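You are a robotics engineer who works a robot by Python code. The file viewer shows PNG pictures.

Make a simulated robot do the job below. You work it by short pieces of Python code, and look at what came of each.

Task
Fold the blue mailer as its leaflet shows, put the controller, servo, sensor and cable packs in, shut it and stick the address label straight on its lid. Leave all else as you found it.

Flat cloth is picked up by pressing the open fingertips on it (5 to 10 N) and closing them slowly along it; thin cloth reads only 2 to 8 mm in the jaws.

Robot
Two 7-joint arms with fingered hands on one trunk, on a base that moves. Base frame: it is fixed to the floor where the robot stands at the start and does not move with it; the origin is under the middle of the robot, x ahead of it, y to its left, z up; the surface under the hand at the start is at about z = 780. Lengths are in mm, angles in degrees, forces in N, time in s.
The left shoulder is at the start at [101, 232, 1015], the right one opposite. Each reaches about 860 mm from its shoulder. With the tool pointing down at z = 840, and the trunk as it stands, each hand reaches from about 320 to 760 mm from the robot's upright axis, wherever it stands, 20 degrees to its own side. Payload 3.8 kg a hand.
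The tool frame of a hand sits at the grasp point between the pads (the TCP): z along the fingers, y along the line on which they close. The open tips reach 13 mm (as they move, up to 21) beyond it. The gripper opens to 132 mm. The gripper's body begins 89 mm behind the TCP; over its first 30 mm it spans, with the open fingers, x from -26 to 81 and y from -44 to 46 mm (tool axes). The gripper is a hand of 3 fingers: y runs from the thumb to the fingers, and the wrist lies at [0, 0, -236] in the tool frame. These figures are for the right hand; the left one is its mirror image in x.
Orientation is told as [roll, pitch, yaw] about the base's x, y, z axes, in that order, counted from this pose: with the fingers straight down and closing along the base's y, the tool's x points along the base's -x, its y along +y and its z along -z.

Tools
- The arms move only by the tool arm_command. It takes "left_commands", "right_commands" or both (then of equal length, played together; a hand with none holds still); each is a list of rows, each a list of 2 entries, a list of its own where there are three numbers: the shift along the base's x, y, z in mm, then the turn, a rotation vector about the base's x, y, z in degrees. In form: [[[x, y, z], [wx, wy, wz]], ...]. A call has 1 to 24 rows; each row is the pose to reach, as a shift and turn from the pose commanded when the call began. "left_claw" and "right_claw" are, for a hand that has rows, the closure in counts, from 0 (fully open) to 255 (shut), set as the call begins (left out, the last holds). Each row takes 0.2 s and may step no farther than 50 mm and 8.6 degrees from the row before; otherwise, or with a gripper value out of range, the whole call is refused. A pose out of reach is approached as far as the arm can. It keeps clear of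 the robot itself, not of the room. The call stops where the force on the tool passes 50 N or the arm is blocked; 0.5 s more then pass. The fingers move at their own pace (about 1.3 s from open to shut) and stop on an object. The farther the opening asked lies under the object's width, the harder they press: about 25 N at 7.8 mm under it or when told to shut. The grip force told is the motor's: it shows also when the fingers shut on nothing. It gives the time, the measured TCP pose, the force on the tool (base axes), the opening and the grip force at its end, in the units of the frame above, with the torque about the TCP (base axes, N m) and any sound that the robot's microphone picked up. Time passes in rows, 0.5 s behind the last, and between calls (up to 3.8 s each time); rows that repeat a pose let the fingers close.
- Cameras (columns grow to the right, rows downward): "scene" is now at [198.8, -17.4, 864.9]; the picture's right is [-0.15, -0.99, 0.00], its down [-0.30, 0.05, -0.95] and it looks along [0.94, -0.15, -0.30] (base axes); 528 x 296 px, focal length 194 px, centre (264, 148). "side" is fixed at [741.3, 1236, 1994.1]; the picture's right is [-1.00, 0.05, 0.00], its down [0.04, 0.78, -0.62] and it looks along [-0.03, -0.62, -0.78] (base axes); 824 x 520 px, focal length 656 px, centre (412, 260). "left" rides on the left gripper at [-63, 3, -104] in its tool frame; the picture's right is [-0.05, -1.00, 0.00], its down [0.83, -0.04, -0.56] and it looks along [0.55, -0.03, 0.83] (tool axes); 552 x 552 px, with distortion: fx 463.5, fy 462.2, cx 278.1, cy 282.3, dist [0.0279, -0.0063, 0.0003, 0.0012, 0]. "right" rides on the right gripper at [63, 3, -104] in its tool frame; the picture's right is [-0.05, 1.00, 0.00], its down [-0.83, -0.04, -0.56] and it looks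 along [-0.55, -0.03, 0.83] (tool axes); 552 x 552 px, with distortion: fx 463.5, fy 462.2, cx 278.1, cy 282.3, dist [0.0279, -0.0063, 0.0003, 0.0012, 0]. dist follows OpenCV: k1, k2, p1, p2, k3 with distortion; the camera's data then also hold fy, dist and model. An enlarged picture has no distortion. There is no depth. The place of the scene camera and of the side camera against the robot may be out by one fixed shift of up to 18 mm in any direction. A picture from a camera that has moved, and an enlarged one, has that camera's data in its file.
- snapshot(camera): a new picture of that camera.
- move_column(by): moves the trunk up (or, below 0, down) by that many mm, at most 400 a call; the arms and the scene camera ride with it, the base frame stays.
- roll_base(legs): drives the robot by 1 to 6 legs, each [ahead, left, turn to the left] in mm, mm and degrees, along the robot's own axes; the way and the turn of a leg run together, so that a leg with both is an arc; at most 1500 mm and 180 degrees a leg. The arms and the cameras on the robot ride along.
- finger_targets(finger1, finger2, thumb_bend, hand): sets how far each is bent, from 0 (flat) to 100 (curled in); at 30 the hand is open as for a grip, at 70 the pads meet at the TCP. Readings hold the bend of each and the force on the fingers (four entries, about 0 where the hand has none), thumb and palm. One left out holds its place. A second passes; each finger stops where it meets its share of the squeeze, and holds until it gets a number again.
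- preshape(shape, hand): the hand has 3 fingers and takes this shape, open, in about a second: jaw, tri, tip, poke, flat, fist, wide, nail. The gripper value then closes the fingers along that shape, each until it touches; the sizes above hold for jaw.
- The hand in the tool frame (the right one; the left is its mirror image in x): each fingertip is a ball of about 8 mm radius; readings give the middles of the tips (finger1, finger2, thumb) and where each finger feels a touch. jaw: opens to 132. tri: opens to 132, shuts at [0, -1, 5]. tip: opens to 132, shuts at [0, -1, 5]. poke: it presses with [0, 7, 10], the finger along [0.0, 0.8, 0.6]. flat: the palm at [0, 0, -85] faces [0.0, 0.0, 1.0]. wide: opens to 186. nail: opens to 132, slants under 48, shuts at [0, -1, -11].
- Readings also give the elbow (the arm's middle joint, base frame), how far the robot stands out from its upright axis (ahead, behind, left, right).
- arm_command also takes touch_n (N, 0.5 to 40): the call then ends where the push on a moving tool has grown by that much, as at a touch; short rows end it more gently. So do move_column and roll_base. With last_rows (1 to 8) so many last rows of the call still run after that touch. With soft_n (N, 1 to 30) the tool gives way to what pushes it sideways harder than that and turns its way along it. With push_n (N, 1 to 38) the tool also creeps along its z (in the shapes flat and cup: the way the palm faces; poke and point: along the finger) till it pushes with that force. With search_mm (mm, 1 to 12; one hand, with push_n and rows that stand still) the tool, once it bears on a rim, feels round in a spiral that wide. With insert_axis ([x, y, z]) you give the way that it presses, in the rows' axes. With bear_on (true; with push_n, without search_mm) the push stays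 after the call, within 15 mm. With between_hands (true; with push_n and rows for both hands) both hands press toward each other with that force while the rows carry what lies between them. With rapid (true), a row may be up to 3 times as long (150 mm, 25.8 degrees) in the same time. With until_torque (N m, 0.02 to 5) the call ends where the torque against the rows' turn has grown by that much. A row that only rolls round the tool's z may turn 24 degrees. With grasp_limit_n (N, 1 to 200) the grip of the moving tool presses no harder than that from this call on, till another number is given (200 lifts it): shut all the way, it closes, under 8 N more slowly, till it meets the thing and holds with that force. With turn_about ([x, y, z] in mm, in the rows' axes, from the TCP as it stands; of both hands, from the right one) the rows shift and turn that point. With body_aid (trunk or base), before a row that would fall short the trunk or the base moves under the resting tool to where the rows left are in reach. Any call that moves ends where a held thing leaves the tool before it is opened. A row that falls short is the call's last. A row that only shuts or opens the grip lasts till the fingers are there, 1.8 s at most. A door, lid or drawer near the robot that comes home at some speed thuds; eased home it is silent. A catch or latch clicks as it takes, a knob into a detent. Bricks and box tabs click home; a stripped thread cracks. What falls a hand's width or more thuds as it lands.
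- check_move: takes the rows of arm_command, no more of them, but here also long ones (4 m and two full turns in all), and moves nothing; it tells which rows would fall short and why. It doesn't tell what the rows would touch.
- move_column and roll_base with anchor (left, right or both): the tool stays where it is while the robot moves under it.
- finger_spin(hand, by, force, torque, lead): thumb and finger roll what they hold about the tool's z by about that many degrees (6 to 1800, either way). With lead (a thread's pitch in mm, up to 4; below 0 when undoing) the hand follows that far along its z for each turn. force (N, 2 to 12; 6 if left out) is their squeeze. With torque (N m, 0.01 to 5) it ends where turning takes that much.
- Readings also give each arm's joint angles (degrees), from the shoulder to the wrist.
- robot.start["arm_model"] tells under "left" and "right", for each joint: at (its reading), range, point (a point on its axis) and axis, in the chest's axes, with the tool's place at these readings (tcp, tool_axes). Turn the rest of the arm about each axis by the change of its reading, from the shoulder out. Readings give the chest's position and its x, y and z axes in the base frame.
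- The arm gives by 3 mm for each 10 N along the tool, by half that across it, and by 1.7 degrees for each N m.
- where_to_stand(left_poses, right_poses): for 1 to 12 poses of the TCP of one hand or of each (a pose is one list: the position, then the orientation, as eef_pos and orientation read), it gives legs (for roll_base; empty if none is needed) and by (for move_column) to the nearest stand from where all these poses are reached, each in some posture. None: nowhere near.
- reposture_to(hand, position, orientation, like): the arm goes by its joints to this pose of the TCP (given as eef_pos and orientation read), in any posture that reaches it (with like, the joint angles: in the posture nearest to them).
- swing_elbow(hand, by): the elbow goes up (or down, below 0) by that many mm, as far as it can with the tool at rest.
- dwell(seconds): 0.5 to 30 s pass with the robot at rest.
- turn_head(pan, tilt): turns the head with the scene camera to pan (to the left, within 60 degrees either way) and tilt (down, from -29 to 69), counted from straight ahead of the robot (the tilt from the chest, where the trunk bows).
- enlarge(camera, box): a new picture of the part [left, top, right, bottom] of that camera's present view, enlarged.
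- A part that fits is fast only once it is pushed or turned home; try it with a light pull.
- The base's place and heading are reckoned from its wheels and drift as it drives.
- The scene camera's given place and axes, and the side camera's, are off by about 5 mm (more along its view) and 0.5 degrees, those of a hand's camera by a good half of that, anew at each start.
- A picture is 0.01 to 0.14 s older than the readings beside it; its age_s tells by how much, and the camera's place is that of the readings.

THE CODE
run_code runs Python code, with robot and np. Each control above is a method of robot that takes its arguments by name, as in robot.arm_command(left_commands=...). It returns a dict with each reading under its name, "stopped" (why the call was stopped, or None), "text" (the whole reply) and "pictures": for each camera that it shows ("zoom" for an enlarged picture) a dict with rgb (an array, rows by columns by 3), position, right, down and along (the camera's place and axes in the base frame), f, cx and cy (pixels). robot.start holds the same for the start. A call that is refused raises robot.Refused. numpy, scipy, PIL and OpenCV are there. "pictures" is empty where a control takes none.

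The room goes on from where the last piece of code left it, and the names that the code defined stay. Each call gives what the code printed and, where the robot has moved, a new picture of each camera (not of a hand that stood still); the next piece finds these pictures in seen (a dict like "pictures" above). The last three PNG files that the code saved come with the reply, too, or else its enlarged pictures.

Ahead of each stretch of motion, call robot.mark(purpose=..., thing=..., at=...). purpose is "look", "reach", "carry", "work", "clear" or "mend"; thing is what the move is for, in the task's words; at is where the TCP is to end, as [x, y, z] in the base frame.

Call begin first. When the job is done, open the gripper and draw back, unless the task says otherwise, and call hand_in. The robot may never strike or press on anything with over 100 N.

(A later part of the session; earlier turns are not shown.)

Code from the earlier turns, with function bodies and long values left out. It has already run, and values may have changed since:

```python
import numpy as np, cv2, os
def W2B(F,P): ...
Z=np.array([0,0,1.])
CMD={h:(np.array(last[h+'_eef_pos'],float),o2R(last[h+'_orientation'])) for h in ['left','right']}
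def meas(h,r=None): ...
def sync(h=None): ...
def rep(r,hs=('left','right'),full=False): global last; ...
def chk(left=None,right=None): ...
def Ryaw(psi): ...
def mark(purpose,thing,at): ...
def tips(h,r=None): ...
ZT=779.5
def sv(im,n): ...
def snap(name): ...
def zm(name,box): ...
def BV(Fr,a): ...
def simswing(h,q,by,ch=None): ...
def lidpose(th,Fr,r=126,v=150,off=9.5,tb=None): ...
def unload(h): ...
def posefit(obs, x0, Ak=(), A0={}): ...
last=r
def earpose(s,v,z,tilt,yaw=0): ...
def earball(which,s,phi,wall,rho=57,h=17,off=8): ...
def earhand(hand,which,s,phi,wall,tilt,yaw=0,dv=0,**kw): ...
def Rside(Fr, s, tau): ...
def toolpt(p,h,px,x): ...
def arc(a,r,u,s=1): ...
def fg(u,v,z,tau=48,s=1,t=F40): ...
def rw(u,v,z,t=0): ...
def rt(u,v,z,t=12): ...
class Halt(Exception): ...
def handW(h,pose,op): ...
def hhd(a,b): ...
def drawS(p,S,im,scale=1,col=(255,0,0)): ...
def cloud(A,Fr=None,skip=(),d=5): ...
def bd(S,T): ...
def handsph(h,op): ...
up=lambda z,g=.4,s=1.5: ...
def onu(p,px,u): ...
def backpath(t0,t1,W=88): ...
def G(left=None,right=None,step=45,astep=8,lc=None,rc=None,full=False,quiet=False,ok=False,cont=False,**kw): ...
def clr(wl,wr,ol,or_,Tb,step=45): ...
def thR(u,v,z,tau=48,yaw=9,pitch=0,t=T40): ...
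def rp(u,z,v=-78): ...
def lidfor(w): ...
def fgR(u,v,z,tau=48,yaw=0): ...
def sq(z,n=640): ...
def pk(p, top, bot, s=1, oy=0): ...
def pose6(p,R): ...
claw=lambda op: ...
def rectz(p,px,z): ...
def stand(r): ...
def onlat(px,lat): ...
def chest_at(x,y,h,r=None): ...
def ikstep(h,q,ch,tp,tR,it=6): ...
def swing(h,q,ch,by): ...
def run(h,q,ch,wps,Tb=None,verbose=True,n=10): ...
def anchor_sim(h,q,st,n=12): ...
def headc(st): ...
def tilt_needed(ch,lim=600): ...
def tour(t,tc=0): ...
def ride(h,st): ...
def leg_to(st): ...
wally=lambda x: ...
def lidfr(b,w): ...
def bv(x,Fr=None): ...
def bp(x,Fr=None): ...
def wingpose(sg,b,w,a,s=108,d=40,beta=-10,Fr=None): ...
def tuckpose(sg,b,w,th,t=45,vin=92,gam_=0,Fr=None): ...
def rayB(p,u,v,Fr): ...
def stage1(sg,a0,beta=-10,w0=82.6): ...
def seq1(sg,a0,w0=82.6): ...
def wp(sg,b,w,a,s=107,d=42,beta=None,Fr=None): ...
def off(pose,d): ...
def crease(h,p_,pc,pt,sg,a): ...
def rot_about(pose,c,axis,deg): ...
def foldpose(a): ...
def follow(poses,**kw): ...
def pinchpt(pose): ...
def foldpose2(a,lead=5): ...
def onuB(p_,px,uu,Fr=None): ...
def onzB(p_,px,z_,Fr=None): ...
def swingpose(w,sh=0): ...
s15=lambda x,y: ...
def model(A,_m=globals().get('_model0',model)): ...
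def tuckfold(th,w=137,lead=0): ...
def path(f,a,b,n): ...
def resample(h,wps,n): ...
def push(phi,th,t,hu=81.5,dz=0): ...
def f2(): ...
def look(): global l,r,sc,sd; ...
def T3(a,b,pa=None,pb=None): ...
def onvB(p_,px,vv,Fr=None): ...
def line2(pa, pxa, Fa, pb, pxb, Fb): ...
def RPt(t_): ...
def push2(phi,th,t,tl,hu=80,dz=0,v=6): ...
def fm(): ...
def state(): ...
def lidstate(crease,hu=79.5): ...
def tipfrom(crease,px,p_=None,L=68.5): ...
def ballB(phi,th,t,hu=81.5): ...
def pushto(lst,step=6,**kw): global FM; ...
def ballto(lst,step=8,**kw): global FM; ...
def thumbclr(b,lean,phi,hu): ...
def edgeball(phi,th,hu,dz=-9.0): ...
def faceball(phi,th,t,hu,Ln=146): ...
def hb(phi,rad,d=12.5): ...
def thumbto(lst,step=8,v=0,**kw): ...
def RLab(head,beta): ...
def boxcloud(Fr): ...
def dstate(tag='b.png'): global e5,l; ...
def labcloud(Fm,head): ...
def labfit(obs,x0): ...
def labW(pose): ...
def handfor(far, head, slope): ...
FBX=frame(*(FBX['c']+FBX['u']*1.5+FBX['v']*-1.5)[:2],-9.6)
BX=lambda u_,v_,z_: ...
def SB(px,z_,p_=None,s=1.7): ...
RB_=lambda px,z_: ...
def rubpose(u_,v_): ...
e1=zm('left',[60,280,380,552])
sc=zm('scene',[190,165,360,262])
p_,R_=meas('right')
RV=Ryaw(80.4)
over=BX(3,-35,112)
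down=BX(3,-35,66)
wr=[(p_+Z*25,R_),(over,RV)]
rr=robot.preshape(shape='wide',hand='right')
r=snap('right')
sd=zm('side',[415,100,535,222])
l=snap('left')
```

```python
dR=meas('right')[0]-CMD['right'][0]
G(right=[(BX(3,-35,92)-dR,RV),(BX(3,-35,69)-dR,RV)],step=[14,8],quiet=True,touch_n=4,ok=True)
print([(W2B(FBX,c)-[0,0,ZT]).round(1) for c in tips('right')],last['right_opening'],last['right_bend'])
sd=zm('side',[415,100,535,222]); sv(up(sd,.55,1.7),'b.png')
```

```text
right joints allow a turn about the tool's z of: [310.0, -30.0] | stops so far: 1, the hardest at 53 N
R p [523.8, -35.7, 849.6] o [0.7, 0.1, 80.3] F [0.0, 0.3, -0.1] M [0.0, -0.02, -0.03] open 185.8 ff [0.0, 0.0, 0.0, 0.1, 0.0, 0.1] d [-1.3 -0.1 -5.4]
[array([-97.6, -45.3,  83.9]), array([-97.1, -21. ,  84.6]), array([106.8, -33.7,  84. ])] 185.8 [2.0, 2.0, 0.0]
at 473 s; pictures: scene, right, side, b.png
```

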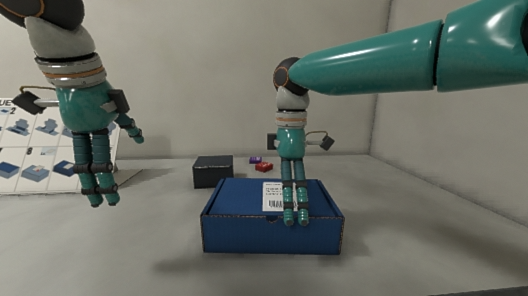

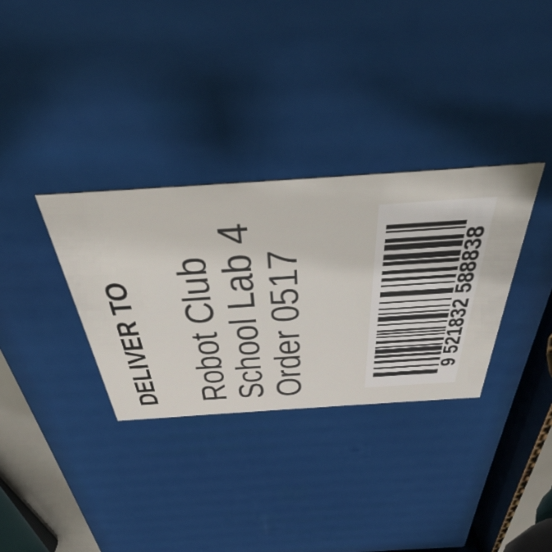

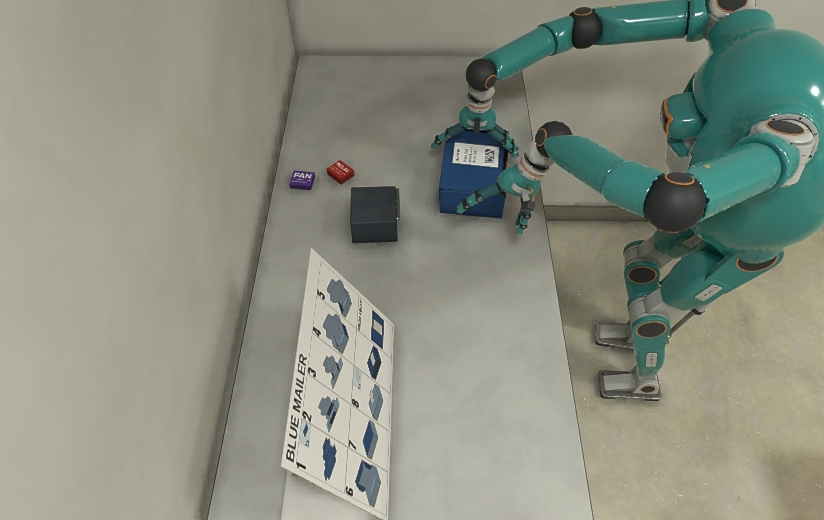

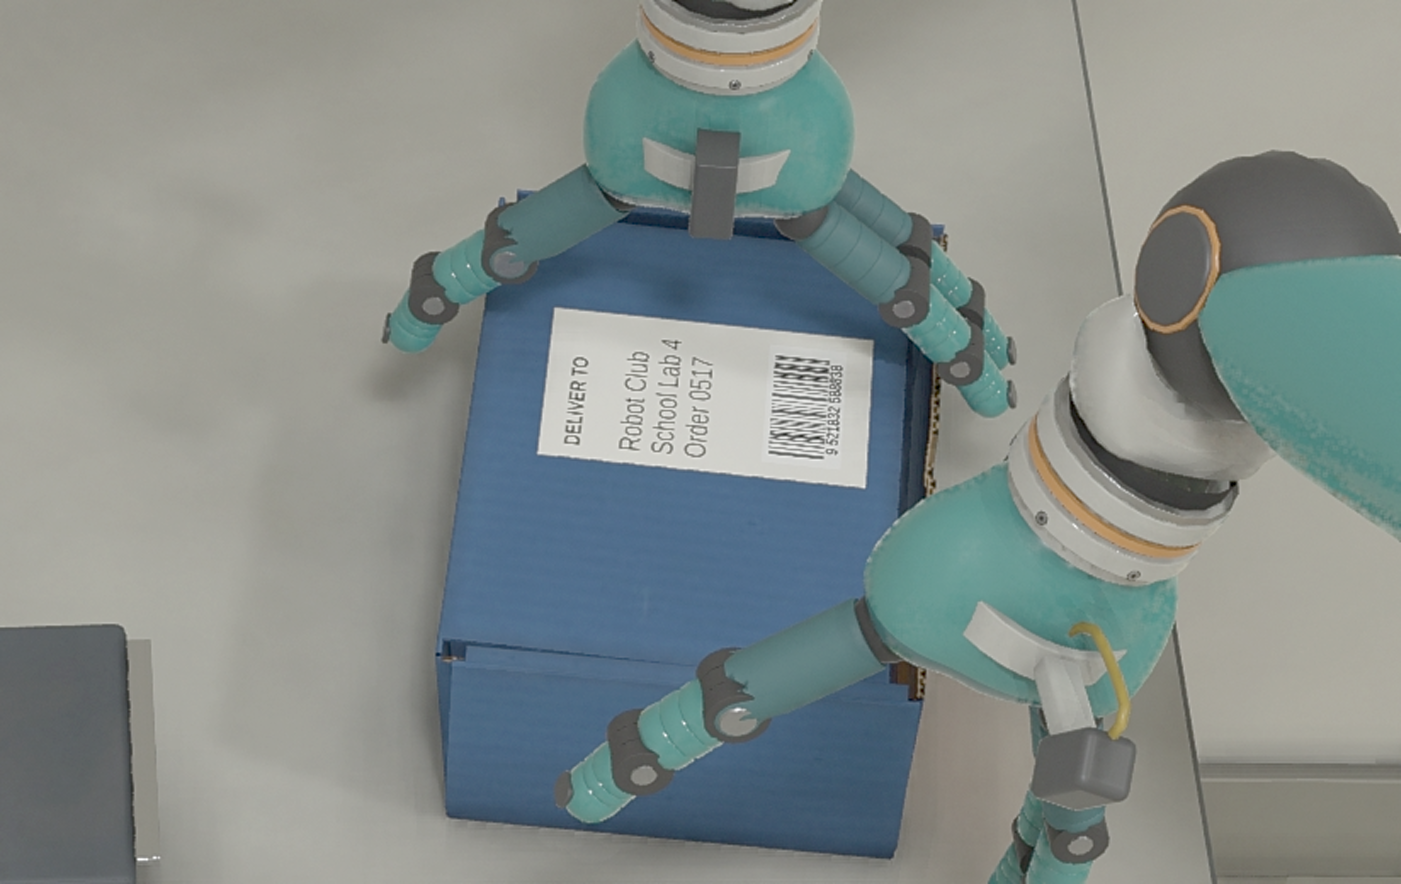

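```python
p_,R_=CMD['right']; t_=p_-Z*8-FBX['u']*2.5
G(right=[(t_,R_)]*6,rc=75,grasp_limit_n=16,ok=True,full=True)
print([(W2B(FBX,c)-[0,0,ZT]).round(1) for c in tips('right')],last.get('right_touch'),last['right_finger_force'])
sd=zm('side',[415,100,535,222]); sv(up(sd,.55,1.7),'b.png'); e1=zm('left',[60,280,380,552]); sv(up(e1,.5,1.6),'a.png')
```

```text
right joints allow a turn about the tool's z of: [310.0, -30.0] | stops so far: 1, the hardest at 53 N
L p [528.4, 267.8, 937.0] o [-25.4, 0.0, 90.0] F [-0.7, 0.0, 0.9] M [-0.01, -0.01, 0.02] open 131.5 ff [0.0, 0.1, 0.0, 0.0, 0.1, 0.0] d [-0.1 -0.4  0.9]
   tips [[-11.9, 73.6, 4.7], [12.7, 74.2, 5.1], [-0.4, -75.6, 4.6]] bend [30.0, 30.0, 29.0] q [104.6, 71.0, -93.5, 110.3, -108.4, 65.5, 78.7] elbow [301.3, 523.9, 1234.4]
R p [520.4, -35.1, 844.3] o [0.3, -0.1, 80.3] F [-1.9, 0.3, 5.1] M [-0.04, -0.05, 0.01] open 162.3 ff [6.1, 6.0, 0.0, 0.1, 10.4, 0.0] d [-2.3  0.  -2.7]
   tips [[11.6, 87.8, -4.1], [-12.0, 86.5, -3.0], [0.0, -83.7, -2.5]] bend [19.0, 19.0, 12.0] q [90.7, 24.9, -66.2, 52.0, 78.1, -87.1, -135.8] elbow [259.7, -183.5, 1103.1]
[array([-86.4, -44.4,  69.3]), array([-85.1, -20.8,  68.3]), array([ 85.1, -33.1,  66.9])] [[12.0, 79.3, -12.1], [-10.9, 78.2, -11.5], [0.6, -76.5, -13.1]] 16.6
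at 474 s; pictures: scene, right, side, b.png, a.png
```

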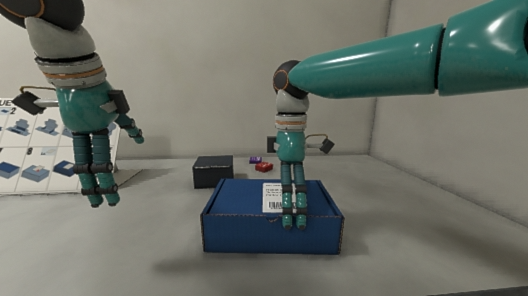

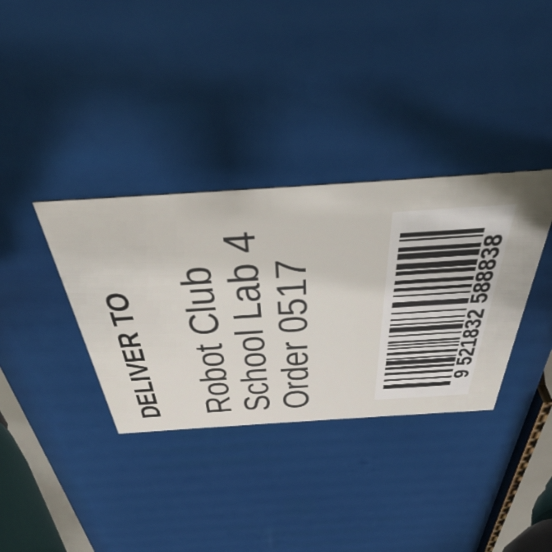

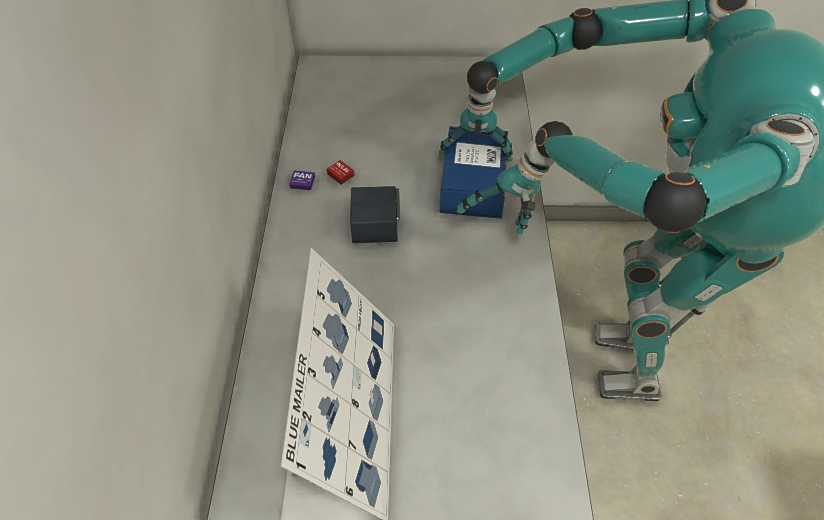

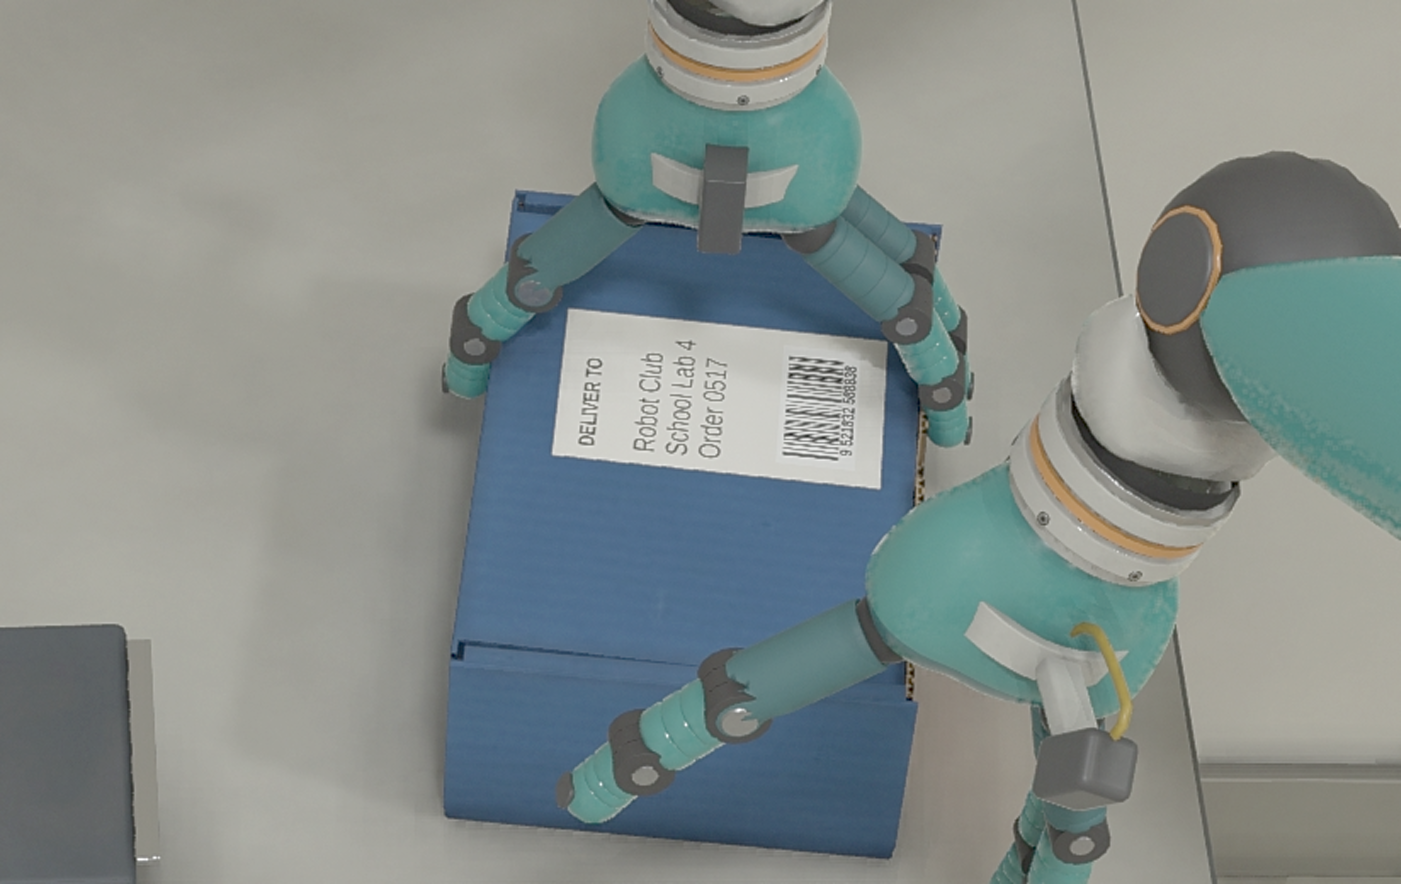

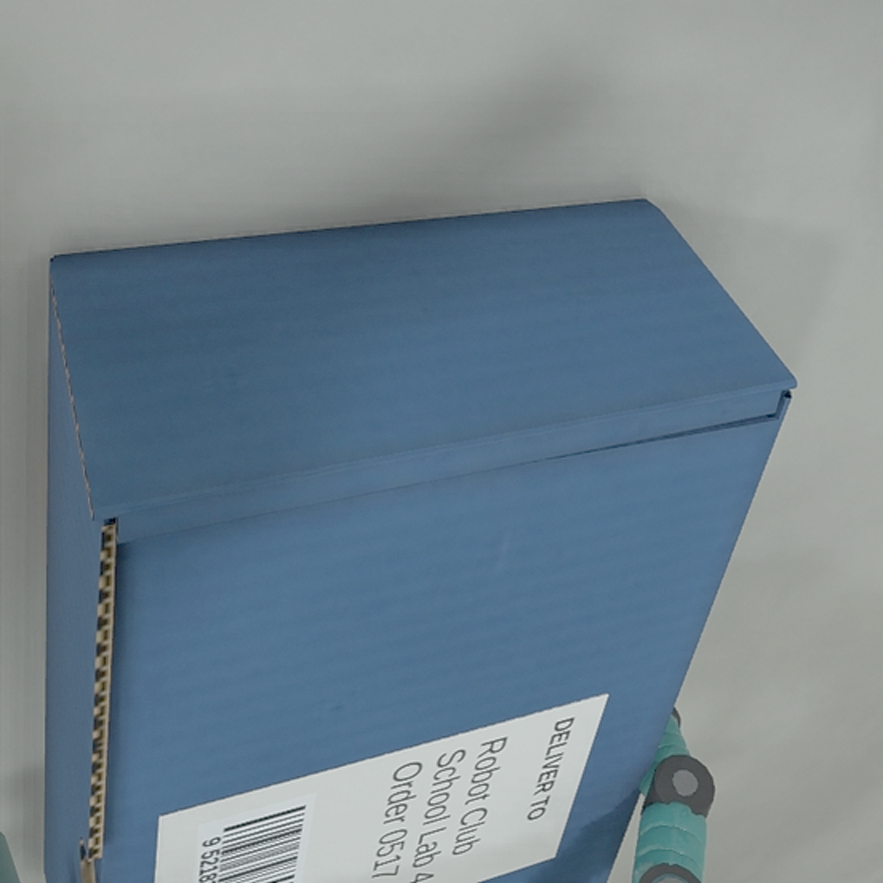

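```python
p_,R_=CMD['right']
mark('clear','mailer',p_+Z*70)
G(right=[(p_,R_),(p_+Z*2,R_),(p_+Z*10,R_),(p_+Z*70,R_)],step=[5,5,10,30],rc=0,cont=True,quiet=True)
sd=zm('side',[415,100,535,222]); sv(up(sd,.55,1.7),'b.png'); e1=zm('left',[60,280,380,552]); sv(up(e1,.5,1.6),'a.png'); r=snap('right'); sv(up(r,.55,1.5),'c.png')
```

```text
right joints allow a turn about the tool's z of: [310.0, -30.0] | stops so far: 1, the hardest at 53 N
R p [520.1, -35.7, 912.8] o [0.4, -0.1, 80.3] F [0.8, 0.0, -1.4] M [0.0, -0.01, -0.02] open 185.6 ff [0.0, 0.0, 0.0, 0.1, 0.0, 0.0] d [-2.6 -0.6 -4.2]
at 477 s; pictures: scene, right, side, b.png, a.png, c.png
```

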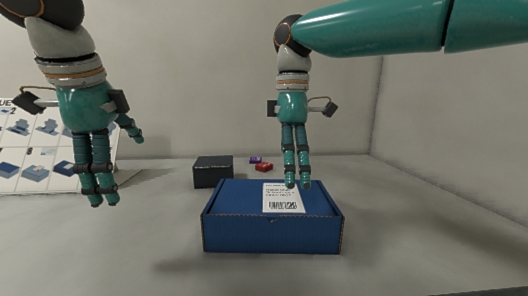

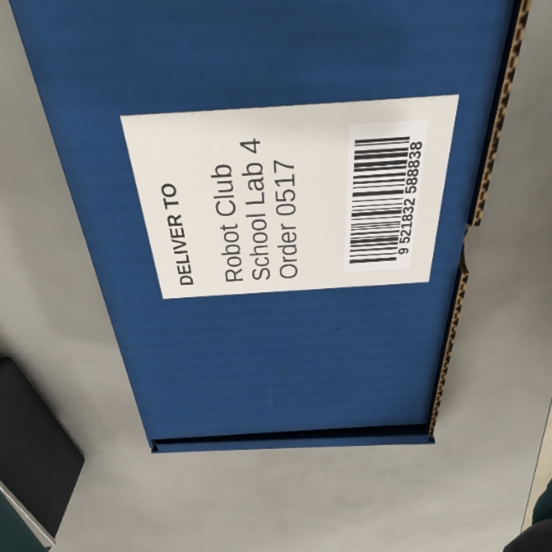

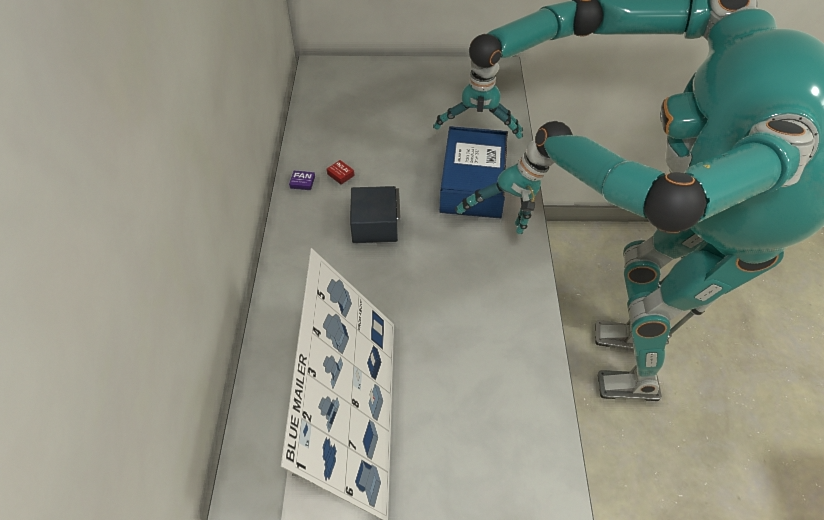

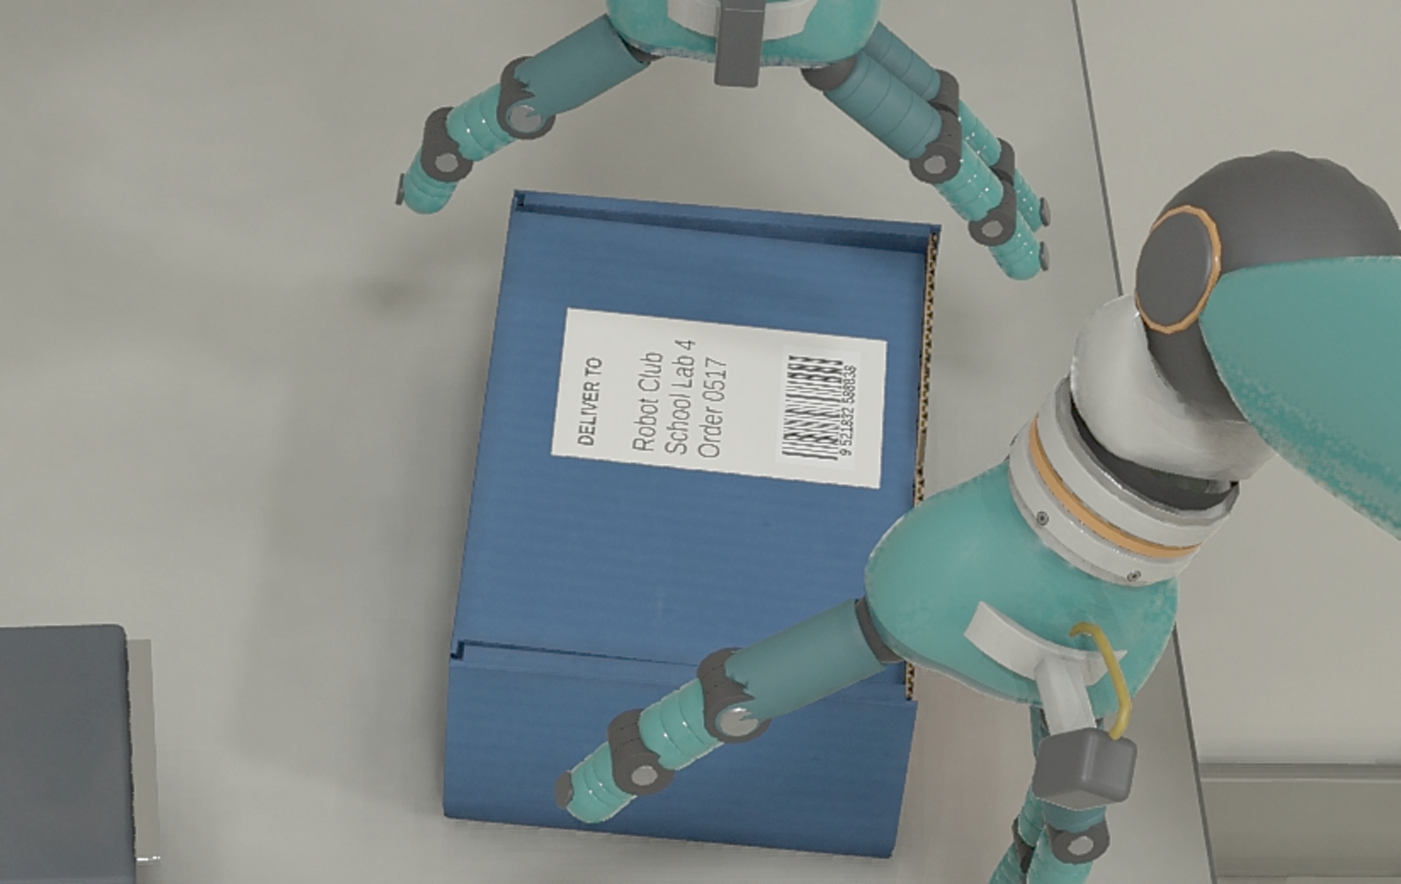

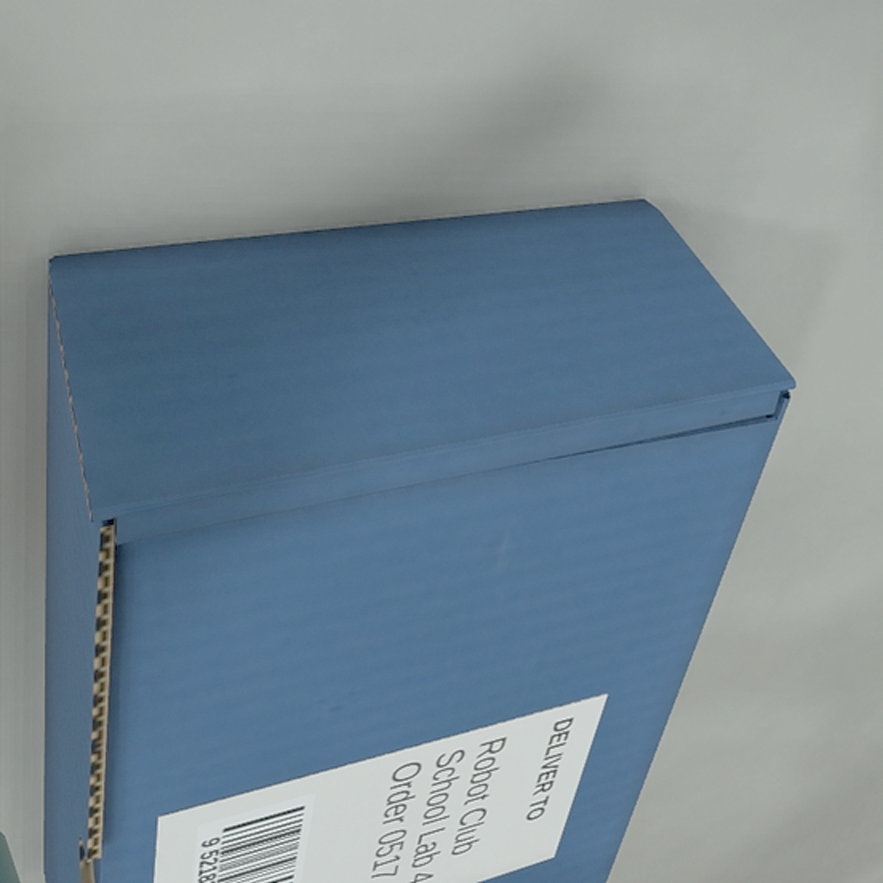

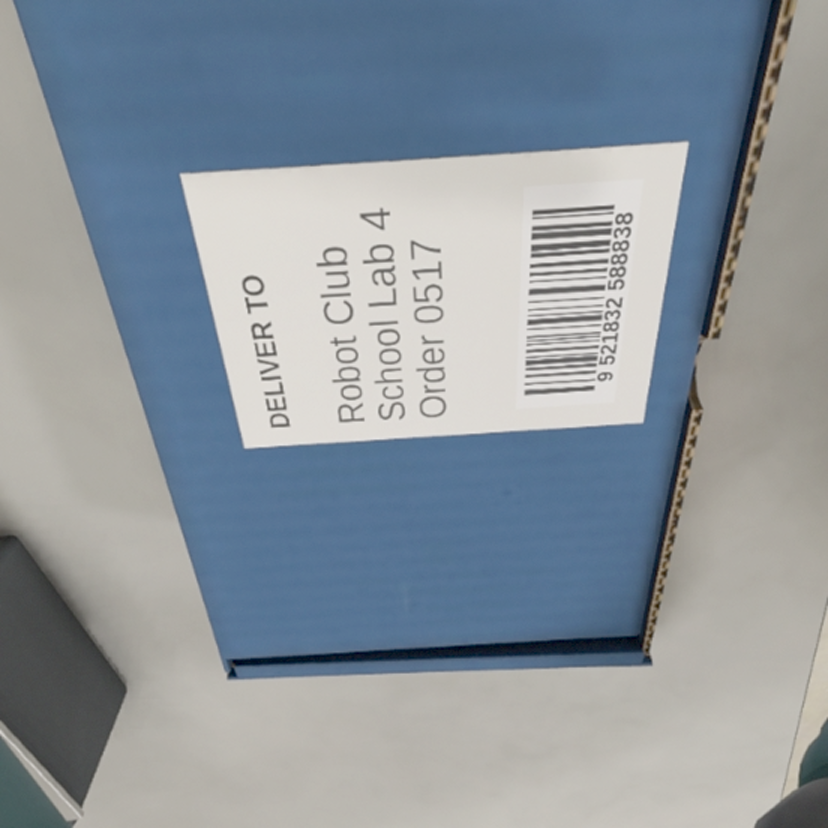

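```python
p_,R_=CMD['right']; t_=np.array([455,-215,965.])
mark('clear','mailer',t_)
if chk(None,[(t_,R_)]): G(right=[(p_+[-12,-35,25],R_),(t_,R_)],step=45,cont=True)
s_now=snap('side'); s0_=robot.start['pictures']['side']['rgb']
sv(np.hstack([cv2.resize(s0_[120:520,260:560],None,fx=2.4,fy=2.4),cv2.resize(s_now['rgb'][120:520,260:560],None,fx=2.4,fy=2.4)]),'a.png')
sc=zm('scene',[180,145,360,262]); sv(up(sc,.55,2.2),'b.png')
print('label on lid',[RB_(px,z_) for px,z_ in [((180/1.5,173/1.5),76.5),((244/1.5,449/1.5),76.5),((644/1.5,423/1.5),73.5),((689/1.5,142/1.5),73.5)]],'lid back edge',RB_((14/1.5,2/1.5),77.5),RB_((224/1.5,658/1.5),77.5))
```

```text
chk: every row is in reach
right joints allow a turn about the tool's z of: [310.0, -30.0] | stops so far: 1, the hardest at 53 N
L p [527.8, 267.9, 936.1] o [-25.4, 0.0, 90.0] F [-0.3, 0.3, -0.3] M [0.02, 0.02, -0.01] open 131.5 ff [0.0, 0.1, 0.0, 0.0, 0.0, 0.0] d [-0.7 -0.3  0. ]
R p [448.7, -217.7, 955.5] o [0.3, -0.2, 80.3] F [0.2, 0.3, 0.8] M [-0.01, 0.0, 0.01] open 185.6 ff [0.0, 0.0, 0.1, 0.0, 0.0, 0.0] d [-6.3 -2.7 -9.5]
label on lid [array([ 53.4, -59.2,  76.5]), array([53.9, 16.8, 76.5]), array([-59.7,  16.7,  73.5]), array([-59.9, -58.5,  73.5])] lid back edge [ 77.  -92.7  77.5] [ 78.  106.1  77.5]
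at 479 s; pictures: scene, right, side, a.png, b.png
```

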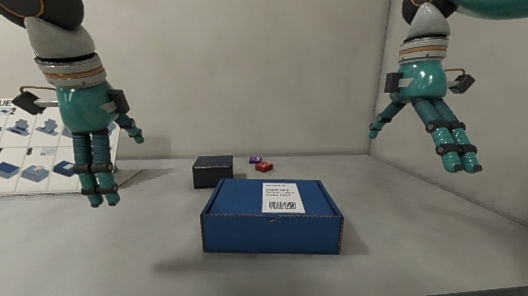

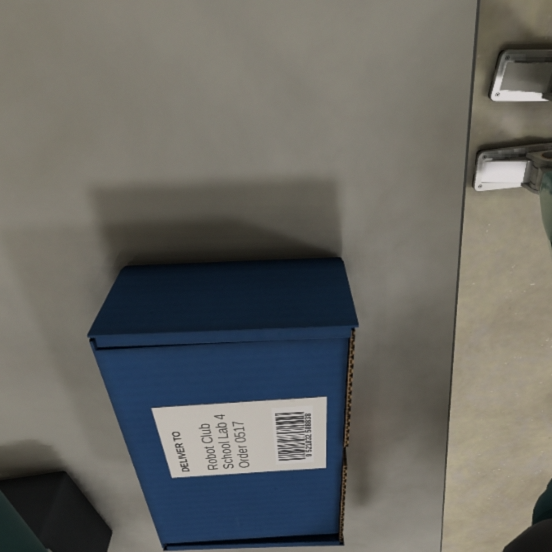

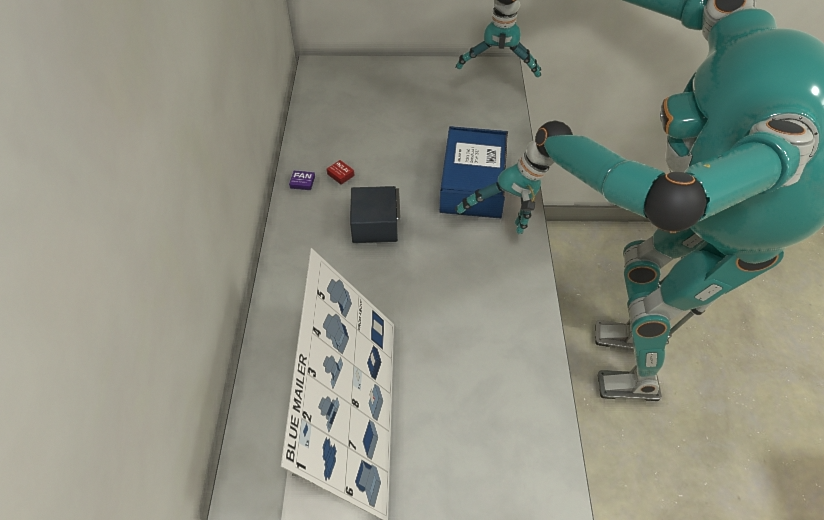

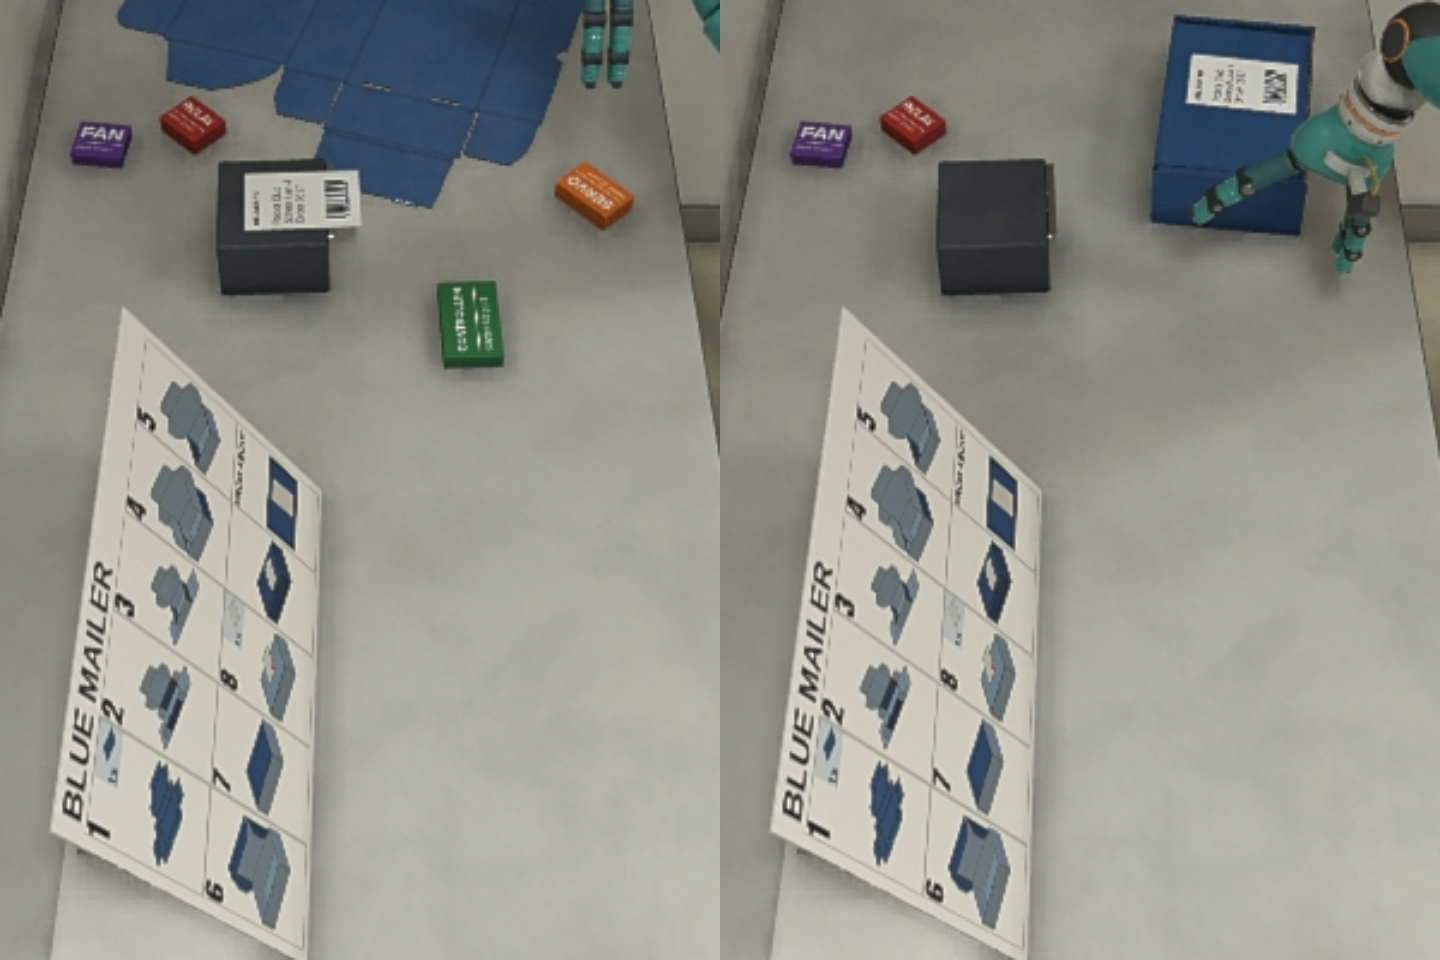

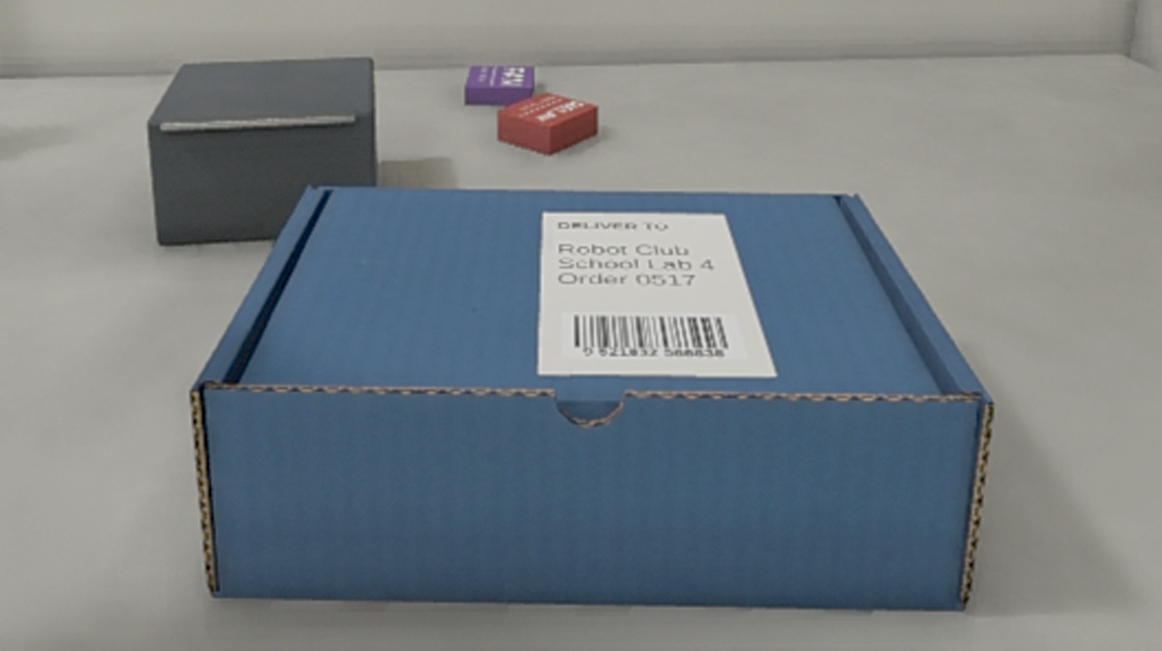

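Request:
hand_in()

```text
Handed in.
```

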